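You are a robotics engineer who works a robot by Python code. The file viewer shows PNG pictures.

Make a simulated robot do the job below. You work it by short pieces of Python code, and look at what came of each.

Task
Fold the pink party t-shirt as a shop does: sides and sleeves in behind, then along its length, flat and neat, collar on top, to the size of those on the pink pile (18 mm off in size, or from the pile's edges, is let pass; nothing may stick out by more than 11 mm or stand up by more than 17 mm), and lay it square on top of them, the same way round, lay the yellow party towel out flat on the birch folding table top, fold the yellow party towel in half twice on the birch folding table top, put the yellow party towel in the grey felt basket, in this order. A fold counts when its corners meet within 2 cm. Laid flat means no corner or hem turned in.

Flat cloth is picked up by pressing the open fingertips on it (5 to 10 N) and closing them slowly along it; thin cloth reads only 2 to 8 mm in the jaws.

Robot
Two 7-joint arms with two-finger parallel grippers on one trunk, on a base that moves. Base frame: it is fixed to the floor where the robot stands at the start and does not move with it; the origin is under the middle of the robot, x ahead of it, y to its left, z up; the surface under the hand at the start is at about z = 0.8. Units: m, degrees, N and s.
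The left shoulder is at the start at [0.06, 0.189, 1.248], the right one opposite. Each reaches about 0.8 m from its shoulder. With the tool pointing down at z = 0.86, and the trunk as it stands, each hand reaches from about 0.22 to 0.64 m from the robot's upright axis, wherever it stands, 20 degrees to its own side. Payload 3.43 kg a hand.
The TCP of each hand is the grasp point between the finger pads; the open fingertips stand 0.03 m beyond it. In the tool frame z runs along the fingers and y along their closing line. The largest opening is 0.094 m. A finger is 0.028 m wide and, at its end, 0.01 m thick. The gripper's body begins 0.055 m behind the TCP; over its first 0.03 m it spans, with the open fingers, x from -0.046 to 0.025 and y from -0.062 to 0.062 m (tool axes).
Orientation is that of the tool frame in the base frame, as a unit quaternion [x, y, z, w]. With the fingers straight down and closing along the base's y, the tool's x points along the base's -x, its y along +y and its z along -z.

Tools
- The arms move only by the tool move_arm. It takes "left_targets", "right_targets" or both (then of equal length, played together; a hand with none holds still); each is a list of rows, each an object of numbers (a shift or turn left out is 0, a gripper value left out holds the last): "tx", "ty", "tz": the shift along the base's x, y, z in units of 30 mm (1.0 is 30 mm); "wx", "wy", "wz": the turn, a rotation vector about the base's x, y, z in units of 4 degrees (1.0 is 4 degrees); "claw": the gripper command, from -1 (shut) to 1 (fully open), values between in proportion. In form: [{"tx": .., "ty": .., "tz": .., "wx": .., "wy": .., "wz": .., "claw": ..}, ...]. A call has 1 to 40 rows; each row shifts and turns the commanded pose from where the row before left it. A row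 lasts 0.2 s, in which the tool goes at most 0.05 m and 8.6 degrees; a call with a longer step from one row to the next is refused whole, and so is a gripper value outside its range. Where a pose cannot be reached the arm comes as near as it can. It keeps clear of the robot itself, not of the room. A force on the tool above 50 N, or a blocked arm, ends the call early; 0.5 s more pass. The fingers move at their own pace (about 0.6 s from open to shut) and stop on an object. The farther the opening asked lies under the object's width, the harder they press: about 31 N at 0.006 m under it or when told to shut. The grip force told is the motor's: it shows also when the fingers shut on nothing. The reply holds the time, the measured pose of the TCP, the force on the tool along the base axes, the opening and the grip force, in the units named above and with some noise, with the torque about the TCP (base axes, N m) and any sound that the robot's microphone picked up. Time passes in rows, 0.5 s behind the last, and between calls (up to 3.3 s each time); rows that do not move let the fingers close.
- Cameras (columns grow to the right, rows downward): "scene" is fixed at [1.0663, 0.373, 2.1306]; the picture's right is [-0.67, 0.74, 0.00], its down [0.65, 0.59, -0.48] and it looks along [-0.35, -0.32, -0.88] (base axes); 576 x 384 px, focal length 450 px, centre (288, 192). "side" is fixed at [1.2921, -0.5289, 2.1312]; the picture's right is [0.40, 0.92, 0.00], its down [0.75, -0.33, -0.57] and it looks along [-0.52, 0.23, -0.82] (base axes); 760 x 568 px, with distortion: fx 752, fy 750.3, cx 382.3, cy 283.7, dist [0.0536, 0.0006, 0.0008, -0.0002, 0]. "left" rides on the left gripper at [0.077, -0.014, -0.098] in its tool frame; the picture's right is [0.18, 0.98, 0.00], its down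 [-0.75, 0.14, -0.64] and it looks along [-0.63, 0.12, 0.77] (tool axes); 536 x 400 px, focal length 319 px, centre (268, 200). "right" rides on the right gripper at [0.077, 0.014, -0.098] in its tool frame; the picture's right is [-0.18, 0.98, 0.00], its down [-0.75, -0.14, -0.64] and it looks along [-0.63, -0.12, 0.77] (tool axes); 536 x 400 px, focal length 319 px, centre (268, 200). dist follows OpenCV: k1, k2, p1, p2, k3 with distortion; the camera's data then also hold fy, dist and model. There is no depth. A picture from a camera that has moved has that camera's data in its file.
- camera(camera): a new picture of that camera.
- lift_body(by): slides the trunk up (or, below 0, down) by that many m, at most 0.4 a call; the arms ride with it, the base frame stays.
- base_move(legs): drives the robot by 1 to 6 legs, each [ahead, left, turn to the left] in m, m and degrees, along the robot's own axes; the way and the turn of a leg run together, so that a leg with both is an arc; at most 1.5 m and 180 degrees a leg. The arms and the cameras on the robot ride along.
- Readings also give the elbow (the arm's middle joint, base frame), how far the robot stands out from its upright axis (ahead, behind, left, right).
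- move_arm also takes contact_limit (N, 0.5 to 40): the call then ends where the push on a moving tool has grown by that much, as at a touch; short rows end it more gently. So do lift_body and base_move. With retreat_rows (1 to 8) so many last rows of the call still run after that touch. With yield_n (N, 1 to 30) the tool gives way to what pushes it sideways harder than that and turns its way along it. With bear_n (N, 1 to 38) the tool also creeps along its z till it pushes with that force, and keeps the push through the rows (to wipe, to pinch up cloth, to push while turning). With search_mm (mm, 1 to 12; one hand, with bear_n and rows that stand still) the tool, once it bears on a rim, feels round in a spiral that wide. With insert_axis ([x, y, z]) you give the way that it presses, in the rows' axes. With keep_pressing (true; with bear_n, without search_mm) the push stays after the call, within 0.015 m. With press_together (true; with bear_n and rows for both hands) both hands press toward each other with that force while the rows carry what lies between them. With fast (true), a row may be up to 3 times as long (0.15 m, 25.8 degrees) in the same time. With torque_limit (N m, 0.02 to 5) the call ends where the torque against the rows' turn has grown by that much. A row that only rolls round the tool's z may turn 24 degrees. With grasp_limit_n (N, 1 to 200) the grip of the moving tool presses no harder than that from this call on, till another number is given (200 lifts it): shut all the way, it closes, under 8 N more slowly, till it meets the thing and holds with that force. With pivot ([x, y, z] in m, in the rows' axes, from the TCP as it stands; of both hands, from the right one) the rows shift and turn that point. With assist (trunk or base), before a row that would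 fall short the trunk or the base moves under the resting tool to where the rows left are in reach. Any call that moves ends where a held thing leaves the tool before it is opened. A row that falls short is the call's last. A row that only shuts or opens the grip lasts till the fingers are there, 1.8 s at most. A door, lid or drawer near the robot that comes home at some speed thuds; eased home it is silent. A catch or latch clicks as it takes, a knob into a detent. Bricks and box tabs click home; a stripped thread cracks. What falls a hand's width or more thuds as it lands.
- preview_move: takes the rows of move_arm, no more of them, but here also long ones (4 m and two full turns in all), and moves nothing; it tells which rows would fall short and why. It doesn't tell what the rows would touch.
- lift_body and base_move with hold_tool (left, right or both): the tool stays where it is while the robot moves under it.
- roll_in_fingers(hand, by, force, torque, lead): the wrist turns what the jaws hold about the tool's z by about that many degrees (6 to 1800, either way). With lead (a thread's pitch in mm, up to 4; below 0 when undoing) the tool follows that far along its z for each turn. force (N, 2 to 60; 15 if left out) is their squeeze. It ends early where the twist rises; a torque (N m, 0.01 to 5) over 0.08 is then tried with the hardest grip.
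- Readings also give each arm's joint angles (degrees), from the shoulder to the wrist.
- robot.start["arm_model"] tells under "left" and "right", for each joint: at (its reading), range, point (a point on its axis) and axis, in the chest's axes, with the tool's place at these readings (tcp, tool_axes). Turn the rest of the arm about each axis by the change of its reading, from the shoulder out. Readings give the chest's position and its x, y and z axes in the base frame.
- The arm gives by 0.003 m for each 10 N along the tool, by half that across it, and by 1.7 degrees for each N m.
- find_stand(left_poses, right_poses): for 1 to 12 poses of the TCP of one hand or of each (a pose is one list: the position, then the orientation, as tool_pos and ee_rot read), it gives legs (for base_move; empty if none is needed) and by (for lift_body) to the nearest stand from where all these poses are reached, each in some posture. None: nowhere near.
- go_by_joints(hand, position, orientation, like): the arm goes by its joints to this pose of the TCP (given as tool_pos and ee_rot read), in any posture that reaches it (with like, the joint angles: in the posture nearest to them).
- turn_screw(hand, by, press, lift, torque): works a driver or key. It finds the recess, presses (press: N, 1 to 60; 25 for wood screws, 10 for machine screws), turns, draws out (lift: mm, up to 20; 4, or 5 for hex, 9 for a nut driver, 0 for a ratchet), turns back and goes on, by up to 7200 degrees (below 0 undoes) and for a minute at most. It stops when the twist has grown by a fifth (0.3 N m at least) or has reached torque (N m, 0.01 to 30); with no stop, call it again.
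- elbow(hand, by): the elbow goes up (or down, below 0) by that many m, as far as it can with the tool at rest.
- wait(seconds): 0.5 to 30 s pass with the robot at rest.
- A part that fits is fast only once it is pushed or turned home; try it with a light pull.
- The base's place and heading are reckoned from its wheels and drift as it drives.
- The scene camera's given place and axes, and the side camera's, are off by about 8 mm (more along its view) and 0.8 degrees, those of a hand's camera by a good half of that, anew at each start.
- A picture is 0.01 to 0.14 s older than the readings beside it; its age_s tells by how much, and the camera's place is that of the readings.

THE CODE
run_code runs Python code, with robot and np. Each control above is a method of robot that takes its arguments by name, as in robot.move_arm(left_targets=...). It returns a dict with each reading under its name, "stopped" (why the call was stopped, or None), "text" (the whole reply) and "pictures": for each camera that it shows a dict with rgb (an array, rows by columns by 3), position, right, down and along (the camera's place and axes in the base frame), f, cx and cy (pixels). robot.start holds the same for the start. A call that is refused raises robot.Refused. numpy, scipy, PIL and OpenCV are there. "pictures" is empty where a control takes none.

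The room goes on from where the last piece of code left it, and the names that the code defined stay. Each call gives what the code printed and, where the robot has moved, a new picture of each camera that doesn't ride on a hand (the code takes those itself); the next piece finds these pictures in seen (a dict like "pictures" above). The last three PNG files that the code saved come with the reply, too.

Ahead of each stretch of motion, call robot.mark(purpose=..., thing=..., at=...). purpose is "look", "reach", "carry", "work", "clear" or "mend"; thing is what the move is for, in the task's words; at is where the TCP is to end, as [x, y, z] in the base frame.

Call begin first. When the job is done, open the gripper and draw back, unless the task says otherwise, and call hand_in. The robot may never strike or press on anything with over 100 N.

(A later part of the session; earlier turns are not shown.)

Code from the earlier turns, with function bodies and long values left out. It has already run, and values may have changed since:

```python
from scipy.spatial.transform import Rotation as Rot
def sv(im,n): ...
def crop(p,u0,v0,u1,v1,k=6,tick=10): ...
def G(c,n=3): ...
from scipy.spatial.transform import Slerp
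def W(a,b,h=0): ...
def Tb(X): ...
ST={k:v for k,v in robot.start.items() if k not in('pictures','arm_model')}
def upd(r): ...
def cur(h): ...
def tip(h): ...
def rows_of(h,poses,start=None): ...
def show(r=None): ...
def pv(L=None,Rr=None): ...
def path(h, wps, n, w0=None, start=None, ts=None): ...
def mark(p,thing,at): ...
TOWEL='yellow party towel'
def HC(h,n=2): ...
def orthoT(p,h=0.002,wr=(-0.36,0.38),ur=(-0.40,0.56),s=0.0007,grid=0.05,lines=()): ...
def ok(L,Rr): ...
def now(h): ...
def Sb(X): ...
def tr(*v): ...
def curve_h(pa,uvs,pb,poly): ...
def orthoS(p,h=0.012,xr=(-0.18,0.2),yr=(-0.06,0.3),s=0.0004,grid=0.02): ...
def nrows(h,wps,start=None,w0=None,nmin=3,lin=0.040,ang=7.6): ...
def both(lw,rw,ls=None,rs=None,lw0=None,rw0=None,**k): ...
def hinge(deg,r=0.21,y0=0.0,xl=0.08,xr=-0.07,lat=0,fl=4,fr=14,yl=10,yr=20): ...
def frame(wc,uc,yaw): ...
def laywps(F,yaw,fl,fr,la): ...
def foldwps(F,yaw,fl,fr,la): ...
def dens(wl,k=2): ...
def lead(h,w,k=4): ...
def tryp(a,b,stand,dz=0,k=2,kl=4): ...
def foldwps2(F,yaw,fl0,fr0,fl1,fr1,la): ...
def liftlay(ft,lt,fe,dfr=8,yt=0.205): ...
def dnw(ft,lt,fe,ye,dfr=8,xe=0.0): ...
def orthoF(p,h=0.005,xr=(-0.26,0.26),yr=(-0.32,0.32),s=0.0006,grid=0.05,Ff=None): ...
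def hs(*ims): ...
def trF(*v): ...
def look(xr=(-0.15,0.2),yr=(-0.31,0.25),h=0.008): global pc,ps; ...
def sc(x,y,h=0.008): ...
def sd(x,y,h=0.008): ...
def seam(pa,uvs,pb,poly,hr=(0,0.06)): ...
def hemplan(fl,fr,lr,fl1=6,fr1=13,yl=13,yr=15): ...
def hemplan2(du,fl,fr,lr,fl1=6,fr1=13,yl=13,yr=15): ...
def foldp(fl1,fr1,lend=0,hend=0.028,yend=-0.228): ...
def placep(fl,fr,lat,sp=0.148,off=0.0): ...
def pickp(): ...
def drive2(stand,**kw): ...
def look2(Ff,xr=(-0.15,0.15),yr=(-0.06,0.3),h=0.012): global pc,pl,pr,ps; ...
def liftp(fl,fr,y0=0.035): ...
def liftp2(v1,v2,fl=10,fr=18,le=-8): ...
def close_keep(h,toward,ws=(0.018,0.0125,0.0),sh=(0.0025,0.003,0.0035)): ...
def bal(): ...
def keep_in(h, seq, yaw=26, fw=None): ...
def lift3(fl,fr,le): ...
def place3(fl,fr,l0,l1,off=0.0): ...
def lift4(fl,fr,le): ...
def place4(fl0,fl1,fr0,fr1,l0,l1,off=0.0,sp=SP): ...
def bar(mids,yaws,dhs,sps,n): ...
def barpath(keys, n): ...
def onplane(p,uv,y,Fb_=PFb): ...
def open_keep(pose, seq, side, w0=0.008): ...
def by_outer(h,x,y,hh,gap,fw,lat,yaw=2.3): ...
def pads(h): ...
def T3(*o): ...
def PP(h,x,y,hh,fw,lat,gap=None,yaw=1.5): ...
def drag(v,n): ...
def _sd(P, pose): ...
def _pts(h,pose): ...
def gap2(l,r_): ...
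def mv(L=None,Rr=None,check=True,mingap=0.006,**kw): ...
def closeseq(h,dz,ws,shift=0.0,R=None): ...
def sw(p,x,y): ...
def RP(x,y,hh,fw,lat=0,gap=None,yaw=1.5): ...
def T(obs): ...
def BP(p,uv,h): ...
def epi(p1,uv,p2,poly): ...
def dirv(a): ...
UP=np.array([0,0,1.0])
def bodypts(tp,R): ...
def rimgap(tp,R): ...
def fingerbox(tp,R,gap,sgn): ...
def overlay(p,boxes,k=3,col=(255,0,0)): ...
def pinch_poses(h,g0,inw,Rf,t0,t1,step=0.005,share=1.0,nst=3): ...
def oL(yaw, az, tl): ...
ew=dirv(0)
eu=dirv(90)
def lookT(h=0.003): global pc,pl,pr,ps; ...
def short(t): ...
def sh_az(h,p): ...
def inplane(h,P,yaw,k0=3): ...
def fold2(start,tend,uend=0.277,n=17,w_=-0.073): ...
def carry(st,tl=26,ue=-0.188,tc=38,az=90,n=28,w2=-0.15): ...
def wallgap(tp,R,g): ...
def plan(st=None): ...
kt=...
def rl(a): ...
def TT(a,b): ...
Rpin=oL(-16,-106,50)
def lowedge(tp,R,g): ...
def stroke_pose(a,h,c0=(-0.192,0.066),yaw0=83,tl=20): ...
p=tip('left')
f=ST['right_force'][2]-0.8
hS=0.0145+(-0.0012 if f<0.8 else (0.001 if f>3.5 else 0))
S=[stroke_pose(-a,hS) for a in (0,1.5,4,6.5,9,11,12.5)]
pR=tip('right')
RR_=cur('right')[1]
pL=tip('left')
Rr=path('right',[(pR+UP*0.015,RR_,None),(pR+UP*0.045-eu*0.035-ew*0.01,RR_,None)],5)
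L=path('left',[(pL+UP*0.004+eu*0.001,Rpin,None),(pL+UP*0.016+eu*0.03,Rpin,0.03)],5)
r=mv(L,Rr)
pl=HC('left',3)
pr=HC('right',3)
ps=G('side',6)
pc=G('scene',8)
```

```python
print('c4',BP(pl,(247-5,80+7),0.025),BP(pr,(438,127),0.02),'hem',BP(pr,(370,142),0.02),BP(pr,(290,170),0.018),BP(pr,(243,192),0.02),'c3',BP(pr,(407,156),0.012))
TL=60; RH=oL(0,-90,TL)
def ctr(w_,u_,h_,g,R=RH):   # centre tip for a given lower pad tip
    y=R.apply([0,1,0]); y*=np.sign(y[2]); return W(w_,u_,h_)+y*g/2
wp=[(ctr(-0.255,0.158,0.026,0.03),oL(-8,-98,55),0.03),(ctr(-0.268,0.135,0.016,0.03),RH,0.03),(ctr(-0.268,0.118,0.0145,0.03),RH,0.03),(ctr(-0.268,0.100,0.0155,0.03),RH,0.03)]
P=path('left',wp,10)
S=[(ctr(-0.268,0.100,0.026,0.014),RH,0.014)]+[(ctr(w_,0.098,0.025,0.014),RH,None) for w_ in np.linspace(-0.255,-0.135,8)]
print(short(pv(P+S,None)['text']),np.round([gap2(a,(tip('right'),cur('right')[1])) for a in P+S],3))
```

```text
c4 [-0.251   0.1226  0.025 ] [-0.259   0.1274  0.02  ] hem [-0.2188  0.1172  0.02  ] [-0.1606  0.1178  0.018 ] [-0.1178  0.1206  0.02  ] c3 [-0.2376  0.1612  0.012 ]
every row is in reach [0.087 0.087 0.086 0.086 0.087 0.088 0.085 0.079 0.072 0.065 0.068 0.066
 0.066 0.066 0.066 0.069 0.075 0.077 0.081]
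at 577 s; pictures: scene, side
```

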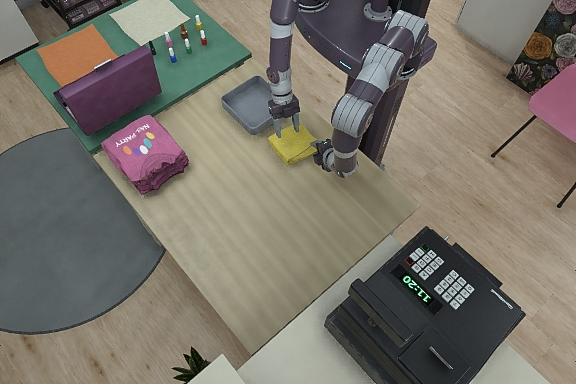

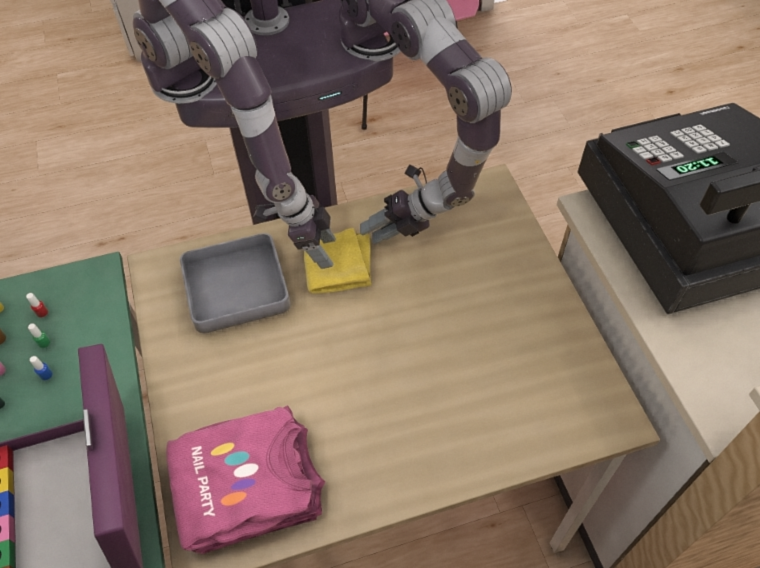

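```python
wE=-0.2645
wp=[(ctr(-0.252,0.162,0.026,0.03),oL(-8,-98,55),0.03),(ctr(wE,0.142,0.016,0.03),RH,0.03),(ctr(wE,0.122,0.0145,0.03),RH,0.03),(ctr(wE,0.106,0.0155,0.03),RH,0.03)]
P=path('left',wp,9)
P+=[(ctr(wE+0.002,0.104,0.021,0.024),RH,0.024),(ctr(wE+0.006,0.102,0.026,0.016),RH,0.016)]
mark('mend',TOWEL,P[-1][0])
r=mv(P,None)
pl=HC('left',3); pr=HC('right',3); ps=G('side',4)
sv(hs(crop(pl,130,20,420,270,3),crop(pr,200,20,536,270,3)),'b.png'); sv(crop(ps,290,195,400,305,8),'a.png')
```

```text
left tip [-0.2586  0.0975  0.0334] F [0.0, -0.1, -0.2] w 0.0185 gf 0.1 J [20.6, 90.1, 12.8, 106.9, -91.7, -53.9, 55.1]
right tip [-0.1819  0.0423  0.0592] F [0.4, 0.2, 0.6] w 0.0564 gf 0.1 J [-25.8, 16.0, 92.0, 63.8, 115.3, 15.6, -158.4]
t 579.4 base [0.0501, -0.2356, -6.2] chest [0.0475, -0.2324, 1.2743]
at 579 s; pictures: scene, side, b.png, a.png
```

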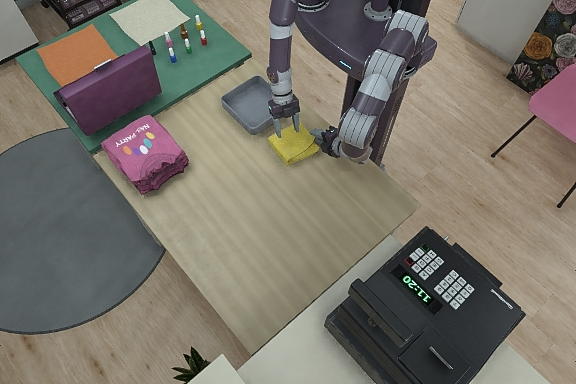

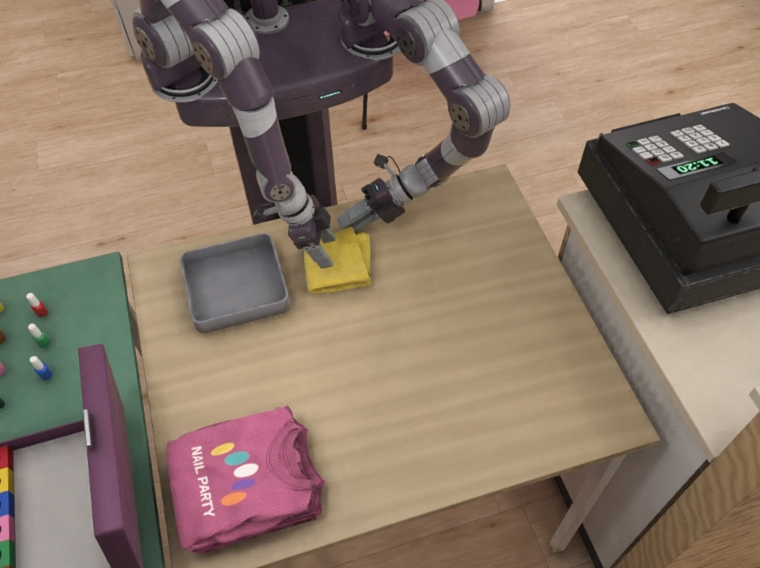

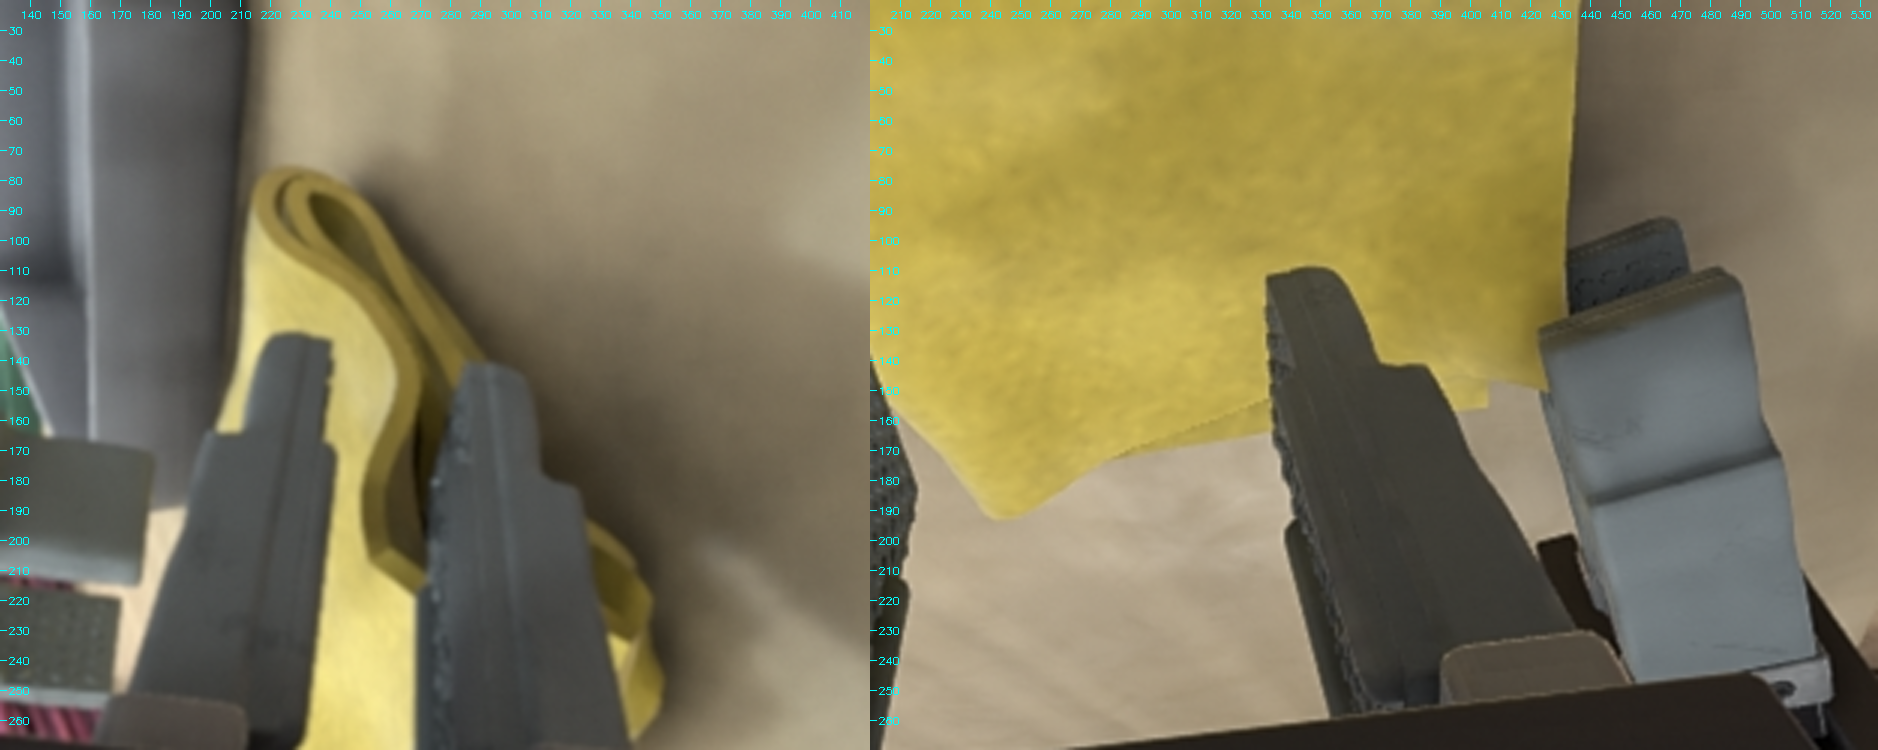

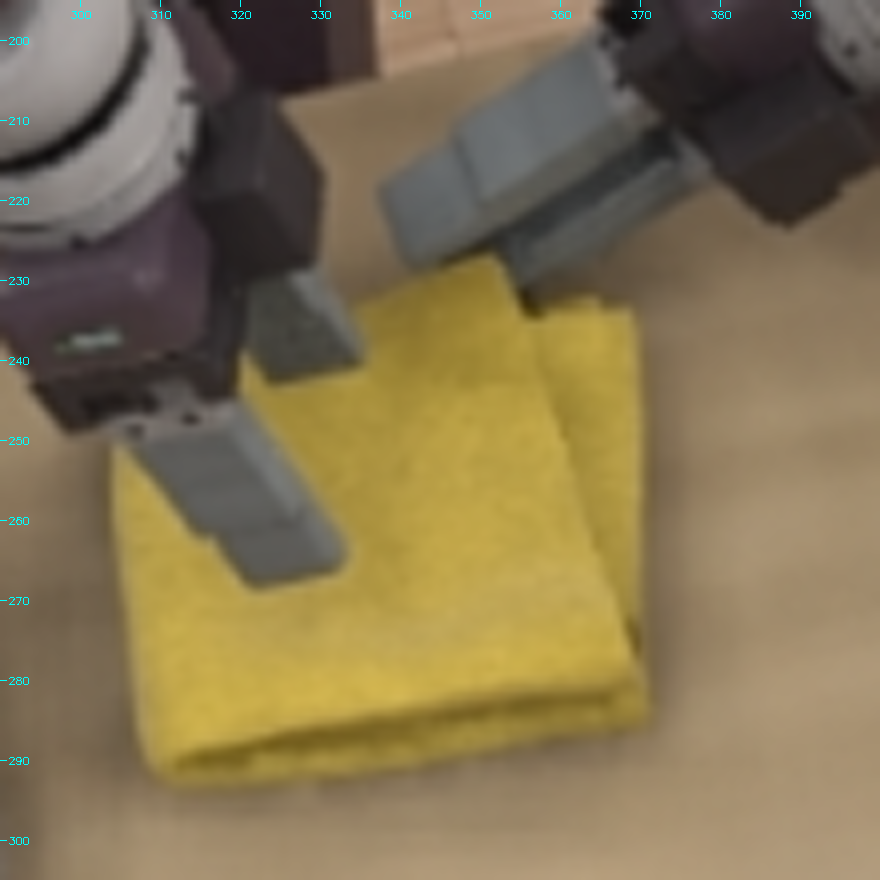

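```python
S=[(ctr(w_,0.101,h_,0.018),RH,None) for w_,h_ in [(-0.252,0.026),(-0.241,0.026),(-0.228,0.0255),(-0.214,0.025),(-0.2,0.0245),(-0.187,0.024),(-0.176,0.024),(-0.168,0.024)]]
r=mv(S,None)
pl=HC('left',3); pr=HC('right',3); ps=G('side',4)
sv(hs(crop(pl,130,0,420,270,3),crop(pr,200,20,536,270,3)),'b.png'); sv(crop(ps,290,195,400,305,8),'a.png')
```

```text
left tip [-0.168   0.0963  0.0317] F [-0.3, -0.2, 0.1] w 0.0155 gf 0.2 J [13.7, 89.9, 5.5, 97.6, -96.1, -57.3, 74.6]
right tip [-0.1817  0.0422  0.0592] F [0.2, 0.4, 0.5] w 0.0564 gf 0.0 J [-25.8, 16.0, 92.1, 63.8, 115.4, 15.6, -158.4]
t 581.4 base [0.0501, -0.2356, -6.2] chest [0.0478, -0.2325, 1.2743]
at 581 s; pictures: scene, side, b.png, a.png
```

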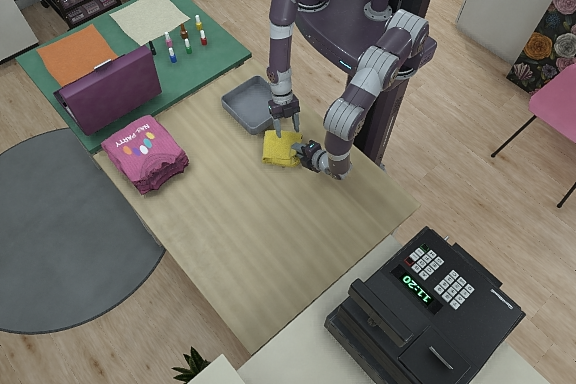

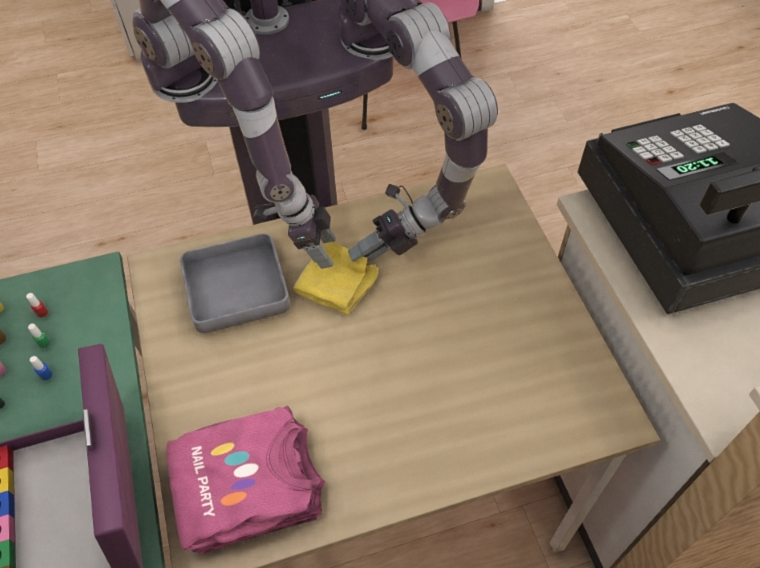

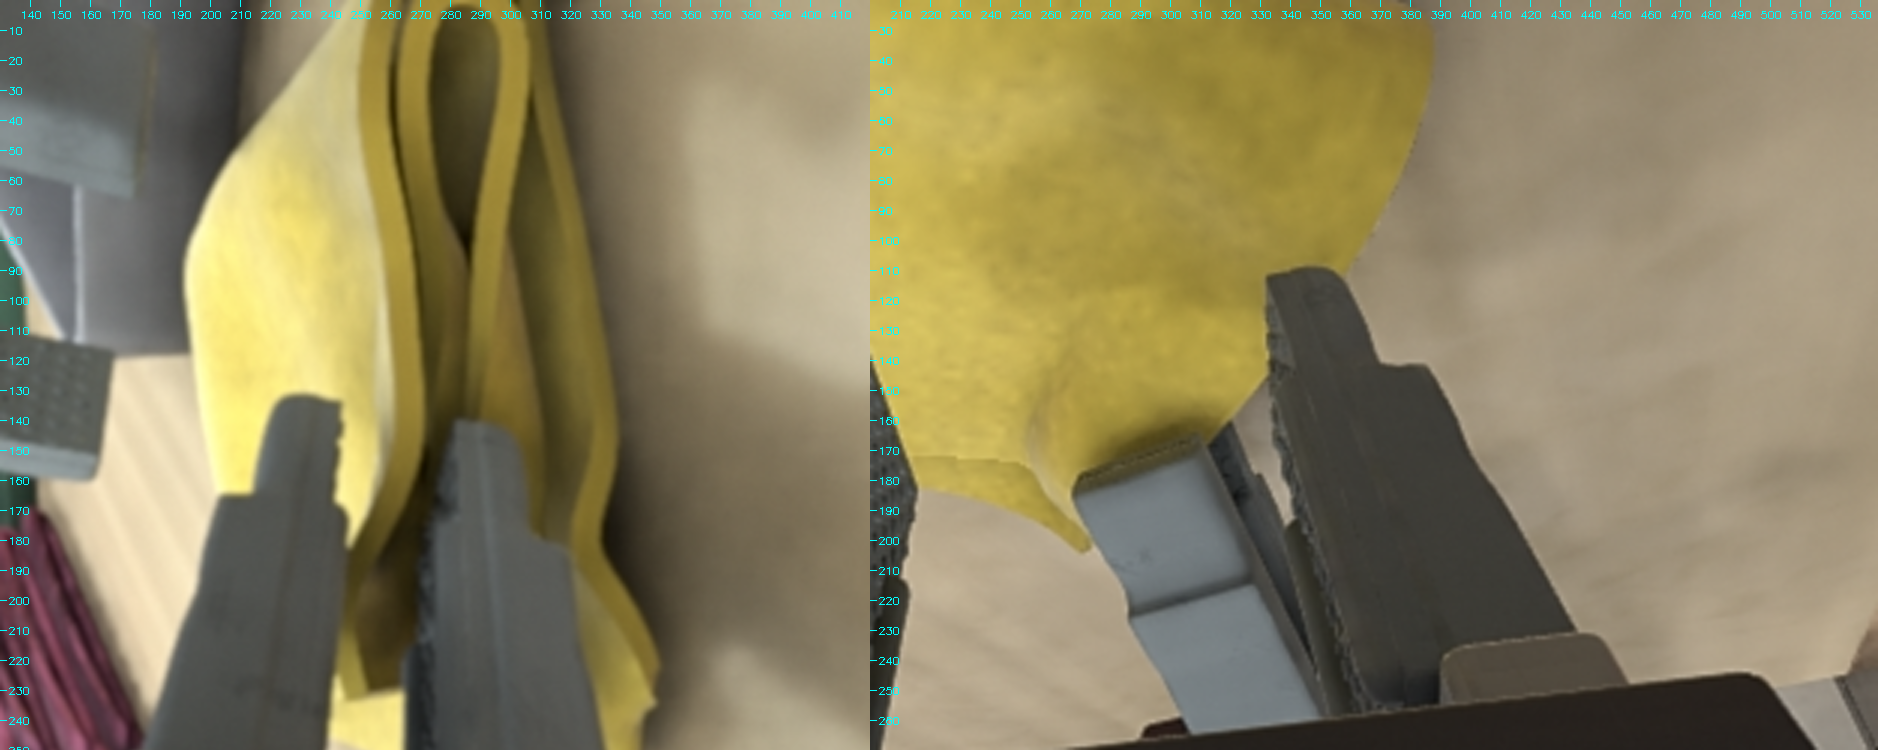

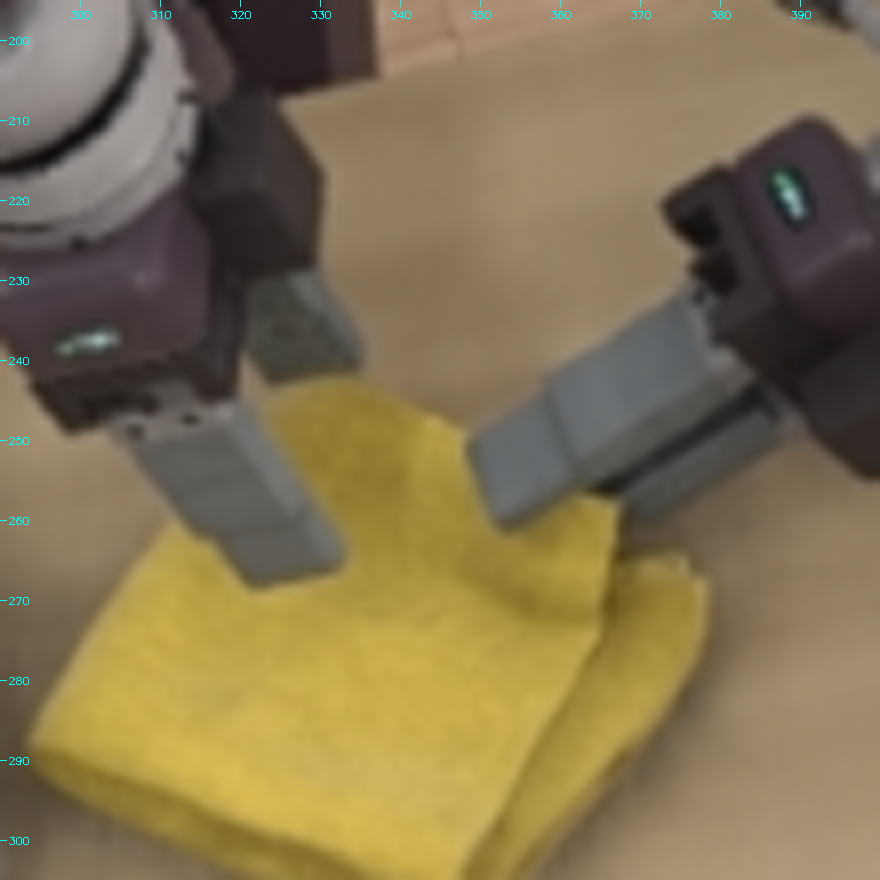

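```python
p0=tip('left'); R_=cur('left')[1]
P=[(p0+UP*0.003-ew*0.002,R_,0.012),(p0+UP*0.005-ew*0.002,R_,0.0),(p0+UP*0.006-ew*0.002,R_,None),(p0+UP*0.006-ew*0.002,R_,None)]
mark('mend',TOWEL,P[-1][0])
r=upd(robot.move_arm(left_targets=rows_of('left',P),grasp_limit_n=20)); show(r); print(r['stopped'])
pl=HC('left',3); pr=HC('right',3); ps=G('side',4)
sv(hs(crop(pl,130,0,420,270,3),crop(pr,200,20,536,270,3)),'b.png')
```

```text
left tip [-0.1699  0.0965  0.0376] F [-0.1, -0.2, -0.2] w 0.0031 gf 18.9 J [13.9, 88.8, 5.8, 98.8, -96.0, -57.2, 74.2]
right tip [-0.1817  0.0422  0.0592] F [0.0, 0.5, 0.5] w 0.0564 gf 0.0 J [-25.8, 16.0, 92.1, 63.8, 115.3, 15.6, -158.4]
t 582.8 base [0.0502, -0.2356, -6.2] chest [0.0478, -0.2326, 1.2743]
None
at 583 s; pictures: scene, side, b.png
```

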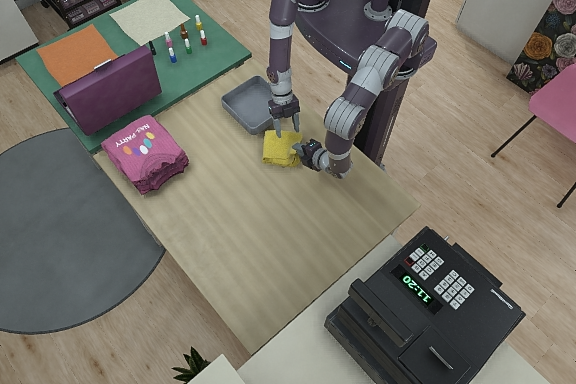

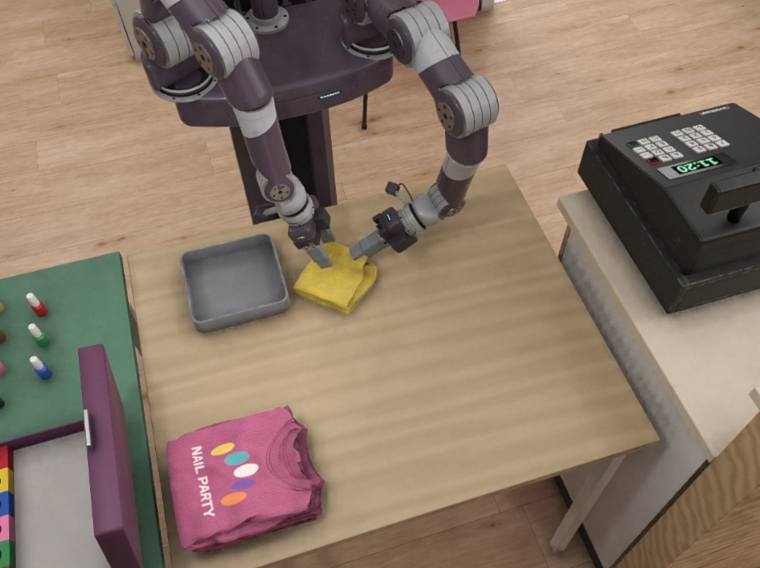

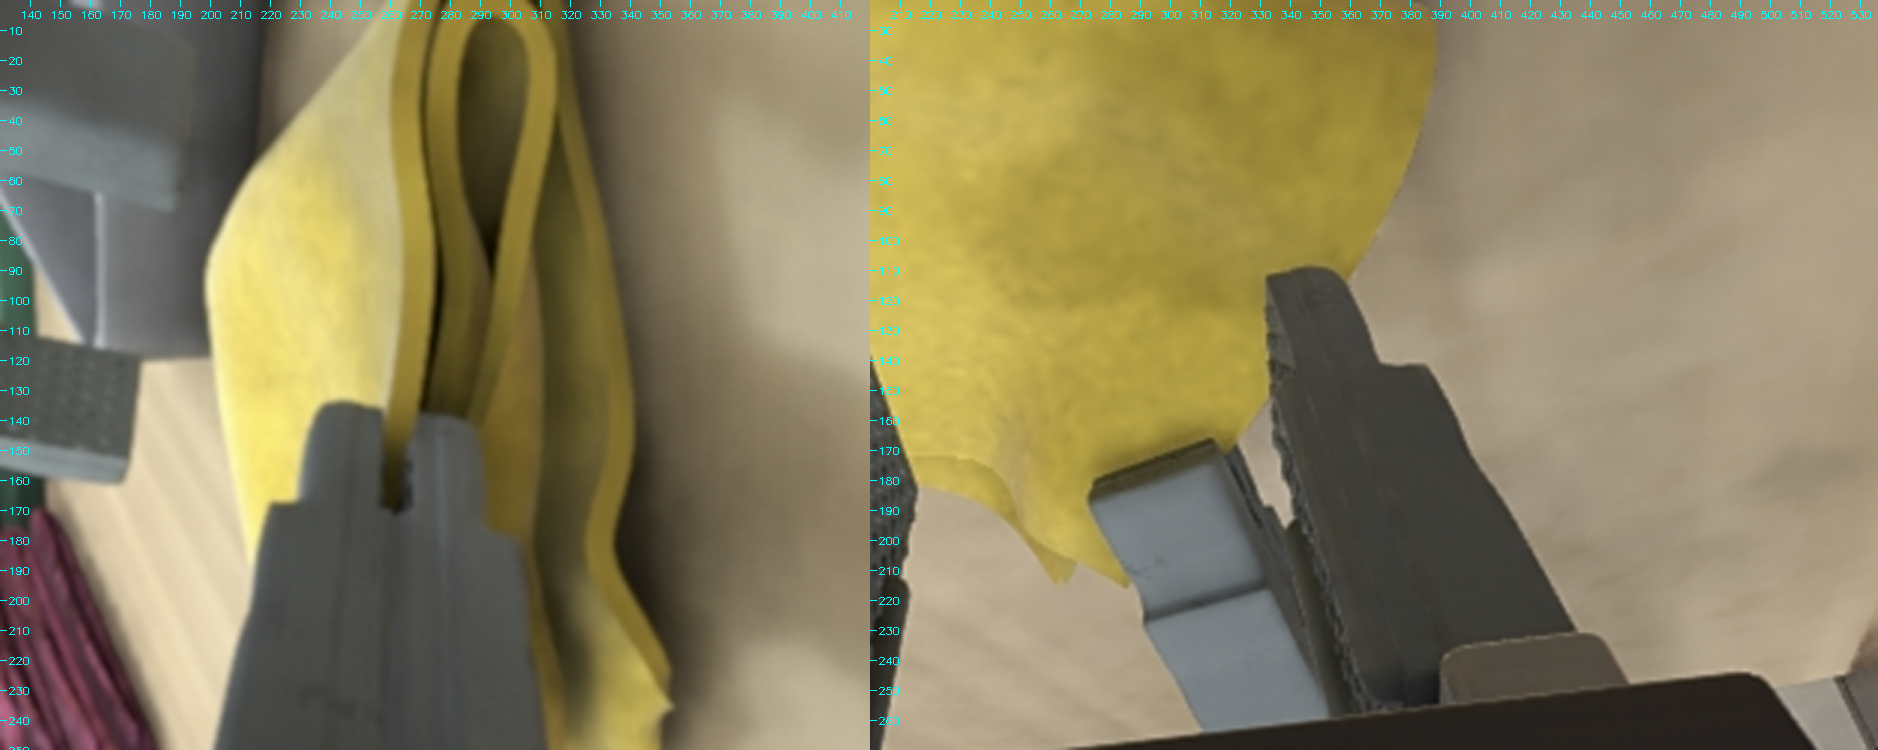

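```python
rw=[(W(-0.175,-0.02,0.11),oL(55,80,12),0.05),(W(-0.13,-0.08,0.16),oL(20,20,3),0.05)]
for Rt,q in [(oL(-45,-45,40),W(-0.03,0.2,0.41)),(oL(-30,-60,45),W(-0.03,0.2,0.41)),(oL(0,-90,45),W(-0.05,0.2,0.41)),(oL(-60,-20,50),W(-0.02,0.2,0.41))]:
    lw=[(W(-0.16,0.115,0.10),oL(-5,-88,55),None),(W(-0.10,0.16,0.27),Slerp([0,1],Rot.concatenate([cur('left')[1],Rt]))(0.6),None),(q,Rt,None)]
    L,Rr=both(lw,rw,lin=0.032)
    t=short(ok(L,Rr)[1]); print(len(L),t,round(min(gap2(a,b) for a,b in zip(L,Rr)),3))
    if 'every row' in t: break
if 'every row' in t:
    mark('mend',TOWEL,q)
    r=mv(L,Rr); print(r['stopped'])
    pl=HC('left',1); pr=HC('right',1); ps=G('side',2); pc=G('scene',3)
    sv(hs(crop(ps,340,170,520,370,4),crop(pc,210,100,350,250,6)),'a.png'); sv(np.hstack([pl['rgb'],pr['rgb']]),'b.png')
```

```text
18 every row is in reach 0.059
left tip [-0.0292  0.1999  0.4097] F [-0.4, 0.4, 0.1] w 0.0031 gf 18.6 J [13.7, 21.6, -14.4, 130.8, -115.9, -37.9, 69.7]
right tip [-0.1297 -0.0805  0.1601] F [-0.5, 0.3, 0.4] w 0.0504 gf 0.1 J [-11.6, 42.6, 6.5, 126.5, 16.3, 1.8, -24.2]
t 587.7 base [0.0501, -0.2356, -6.2] chest [0.048, -0.2329, 1.2698]
None
at 588 s; pictures: scene, side, a.png, b.png
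```

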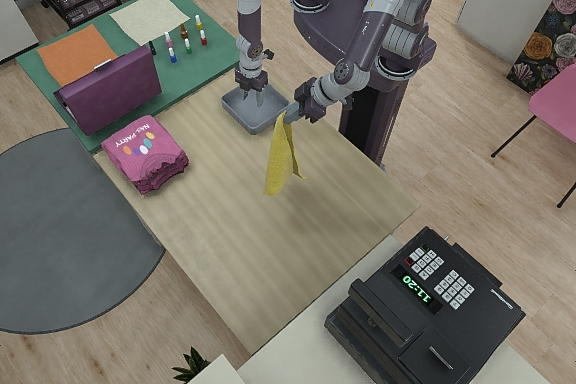

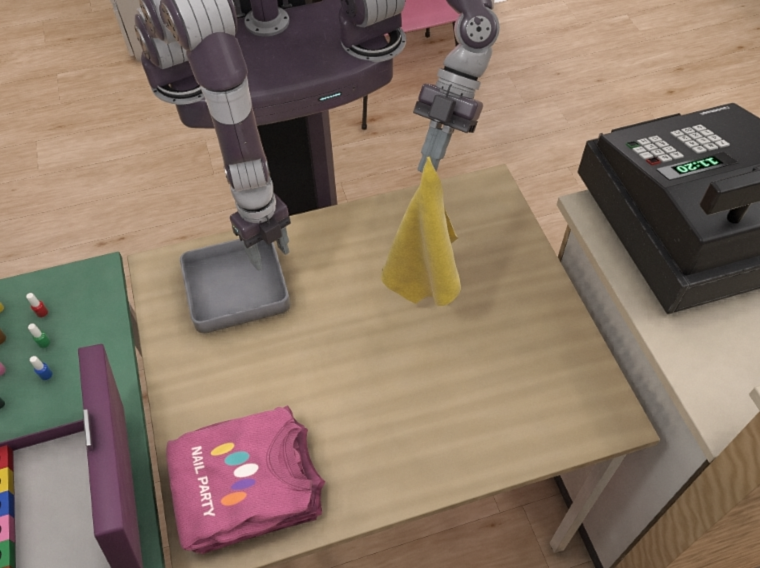

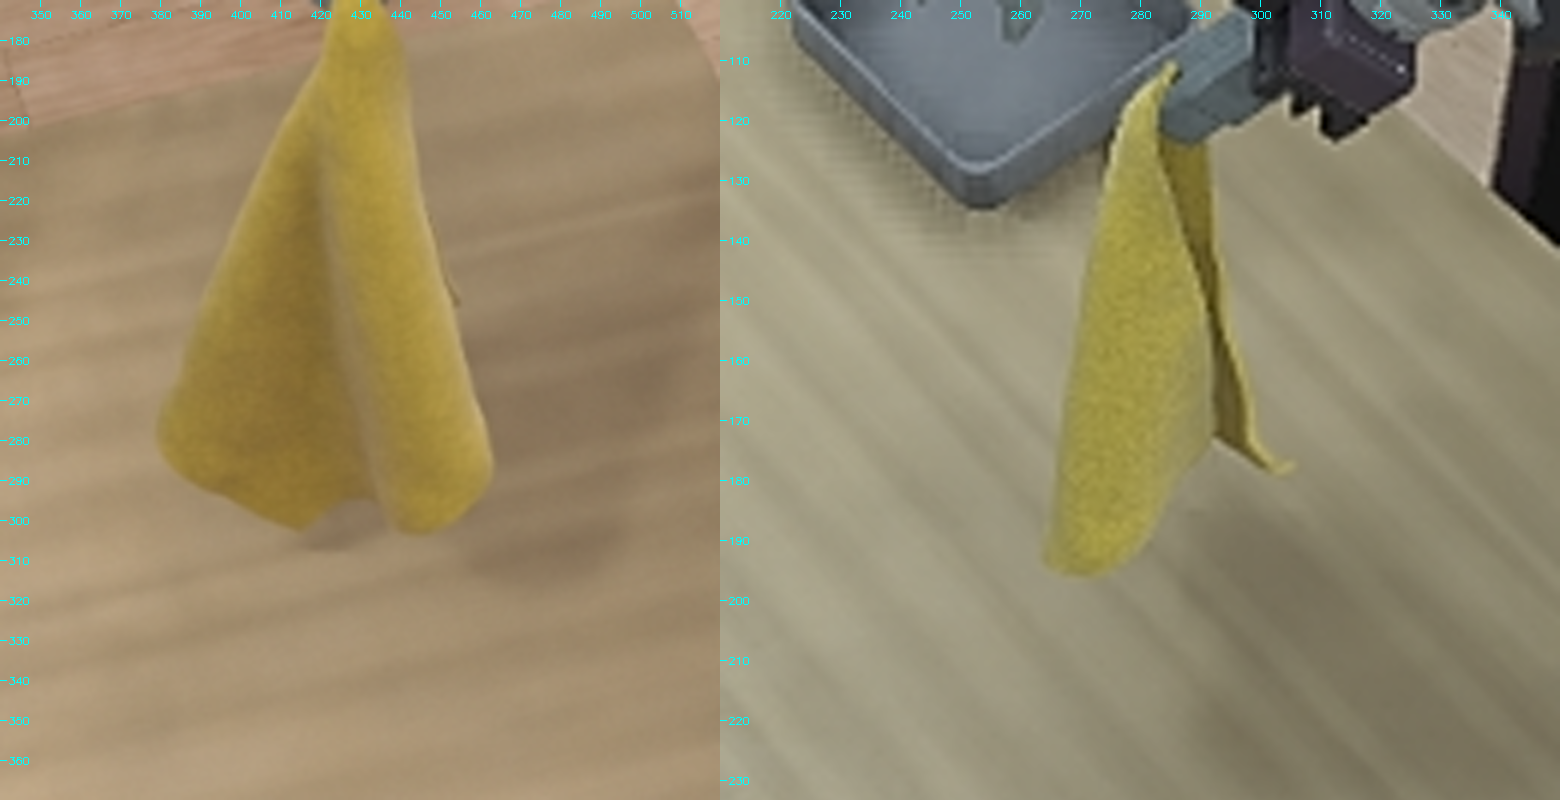

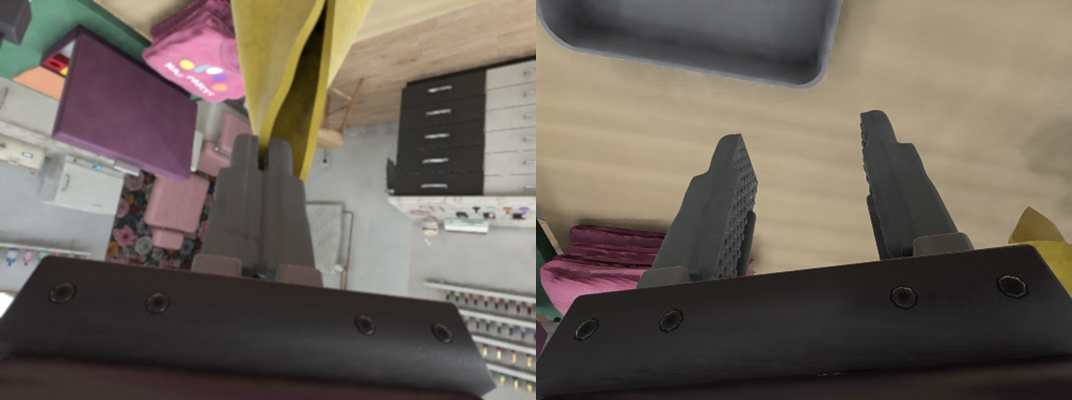

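```python
pl=HC('left',2); pr=HC('right',2); ps=G('side',3); pc=G('scene',4)
sv(hs(crop(ps,350,150,500,330,5),crop(pc,240,100,330,220,8)),'a.png'); sv(np.hstack([pl['rgb'],pr['rgb']]),'b.png')
```

```text
at 592 s; pictures: a.png, b.png
```

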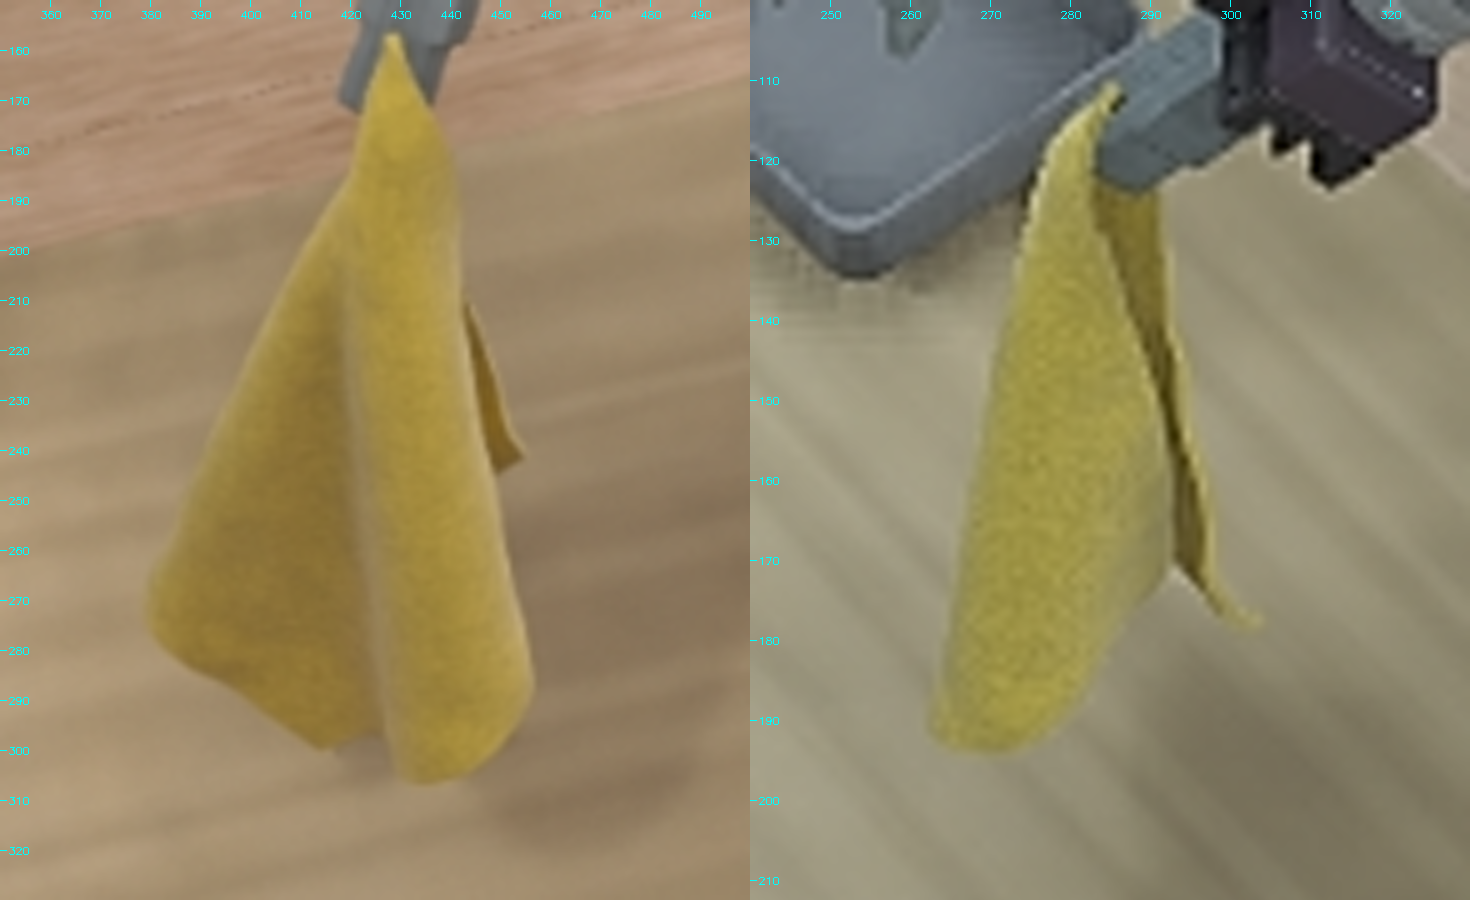

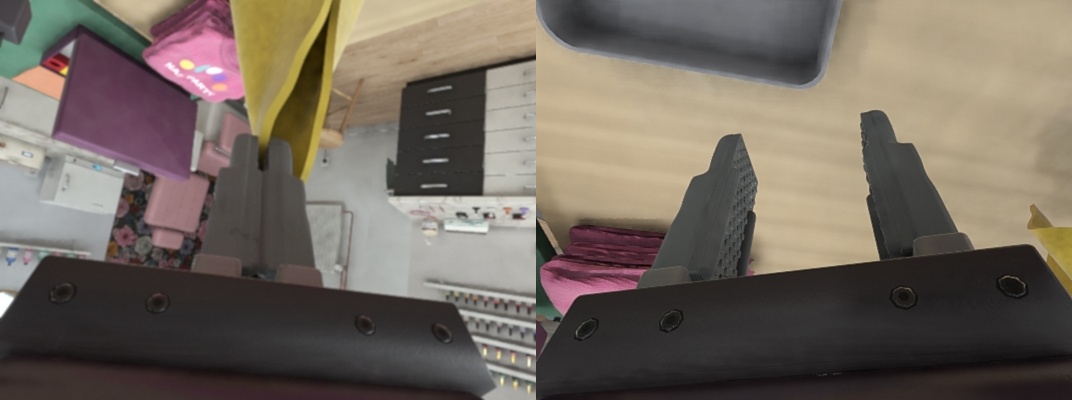

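```python
ps=G('side',3); pc=G('scene',4); pr=HC('right',2); pl=HC('left',2)
print(ST['time_s'],np.round(Tb(tip('left')),3),np.round(Tb(tip('right')),3))
print('near corner',T([(ps,(454,241.5)),(pc,(304,177.5))]),'D',T([(ps,(415,300)),(pr,(495,205))]),'B',T([(ps,(428.5,156)),(pc,(285.5,110.5))]))
eS=[(443,211),(447,225),(451,236),(454,241.5)]
for uv in [(293,145),(296,158),(298,170)]: print('edge',epi(pc,uv,ps,eS))
print('other corner heights',[BP(pc,(293,171),h) for h in (0.12,0.14,0.16)])
print('far flute',T([(ps,(436,306)),(pc,(269,194))]),'-u flute',[BP(ps,(380,274),h) for h in (0.08,0.11)])
sv(hs(crop(ps,350,150,500,330,5),crop(pc,240,100,330,220,8)),'a.png'); sv(crop(pl,180,0,420,200,4),'b.png')
```

```text
587.7 [-0.029  0.2    0.41 ] [-0.13  -0.081  0.16 ]
near corner (array([-0.0485,  0.2676,  0.1812]), [0.0019, 0.0019]) D (array([-0.0225,  0.1828,  0.0455]), [0.0026, 0.0026]) B (array([-0.0339,  0.2012,  0.4462]), [0.0006, 0.0006])
edge (array([-0.0328,  0.2286,  0.3123]), 0.0082)
edge (array([-0.0384,  0.2415,  0.2704]), 0.0002)
edge (array([-0.0365,  0.2537,  0.2225]), 0.0001)
other corner heights [array([-0.0663,  0.2001,  0.12  ]), array([-0.0579,  0.2092,  0.14  ]), array([-0.0495,  0.2183,  0.16  ])]
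far flute (array([0.0381, 0.2062, 0.1033]), [0.0014, 0.0014]) -u flute [array([-0.0849,  0.1294,  0.08  ]), array([-0.0645,  0.1235,  0.11  ])]
at 594 s; pictures: a.png, b.png
```

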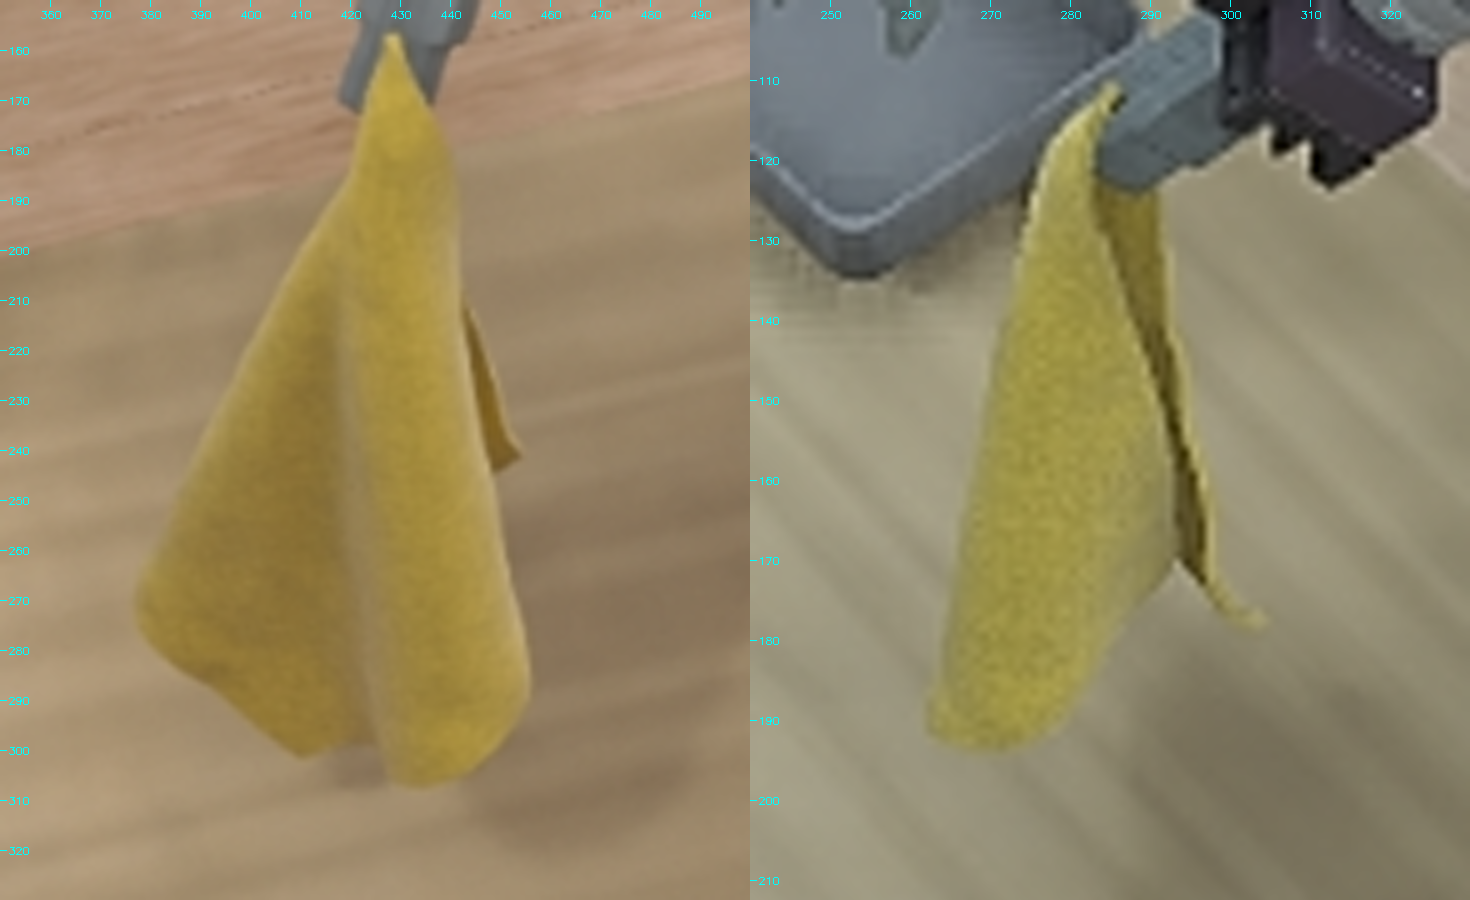

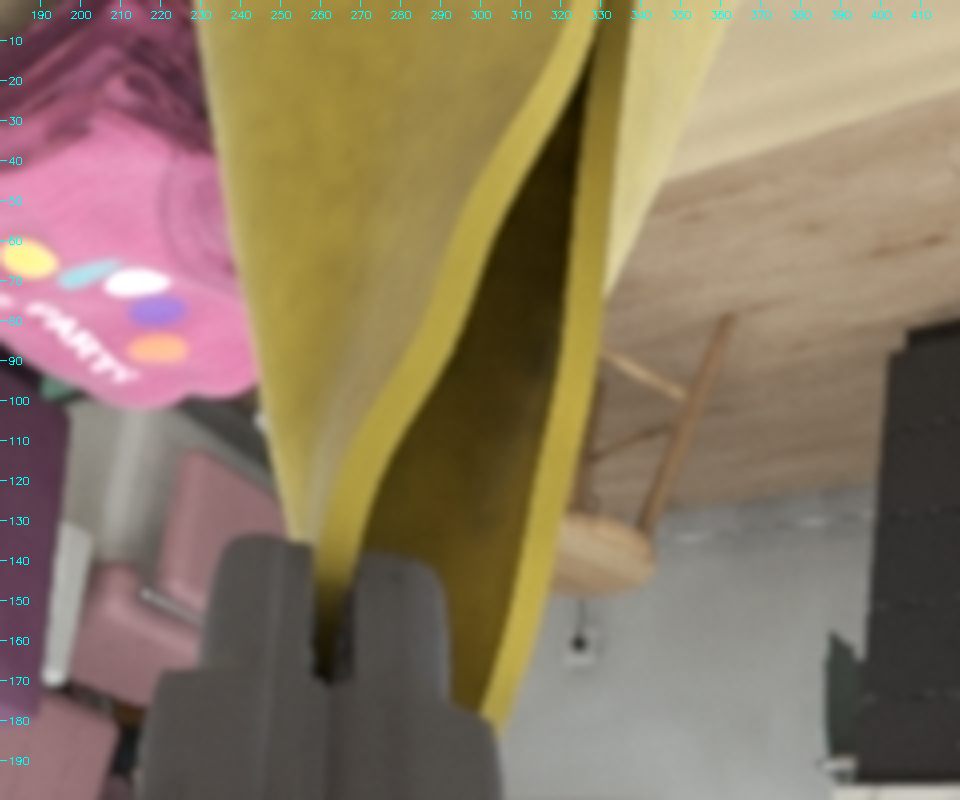

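```python
import inspect
show()
ps=G('side',4); pc=G('scene',4); pr=HC('right',3)
from PIL import Image
Image.fromarray(ps['rgb']).save('a_side.png'); Image.fromarray(pc['rgb']).save('a_scene.png'); Image.fromarray(pr['rgb']).save('a_right.png')
```

```text
left tip [-0.0292  0.1999  0.4097] F [-0.4, 0.4, 0.1] w 0.0031 gf 18.6 J [13.7, 21.6, -14.4, 130.8, -115.9, -37.9, 69.7]
right tip [-0.1297 -0.0805  0.1601] F [-0.5, 0.3, 0.4] w 0.0504 gf 0.1 J [-11.6, 42.6, 6.5, 126.5, 16.3, 1.8, -24.2]
t 587.7 base [0.0501, -0.2356, -6.2] chest [0.048, -0.2329, 1.2698]
at 594 s; pictures: a_side.png, a_scene.png, a_right.png
```

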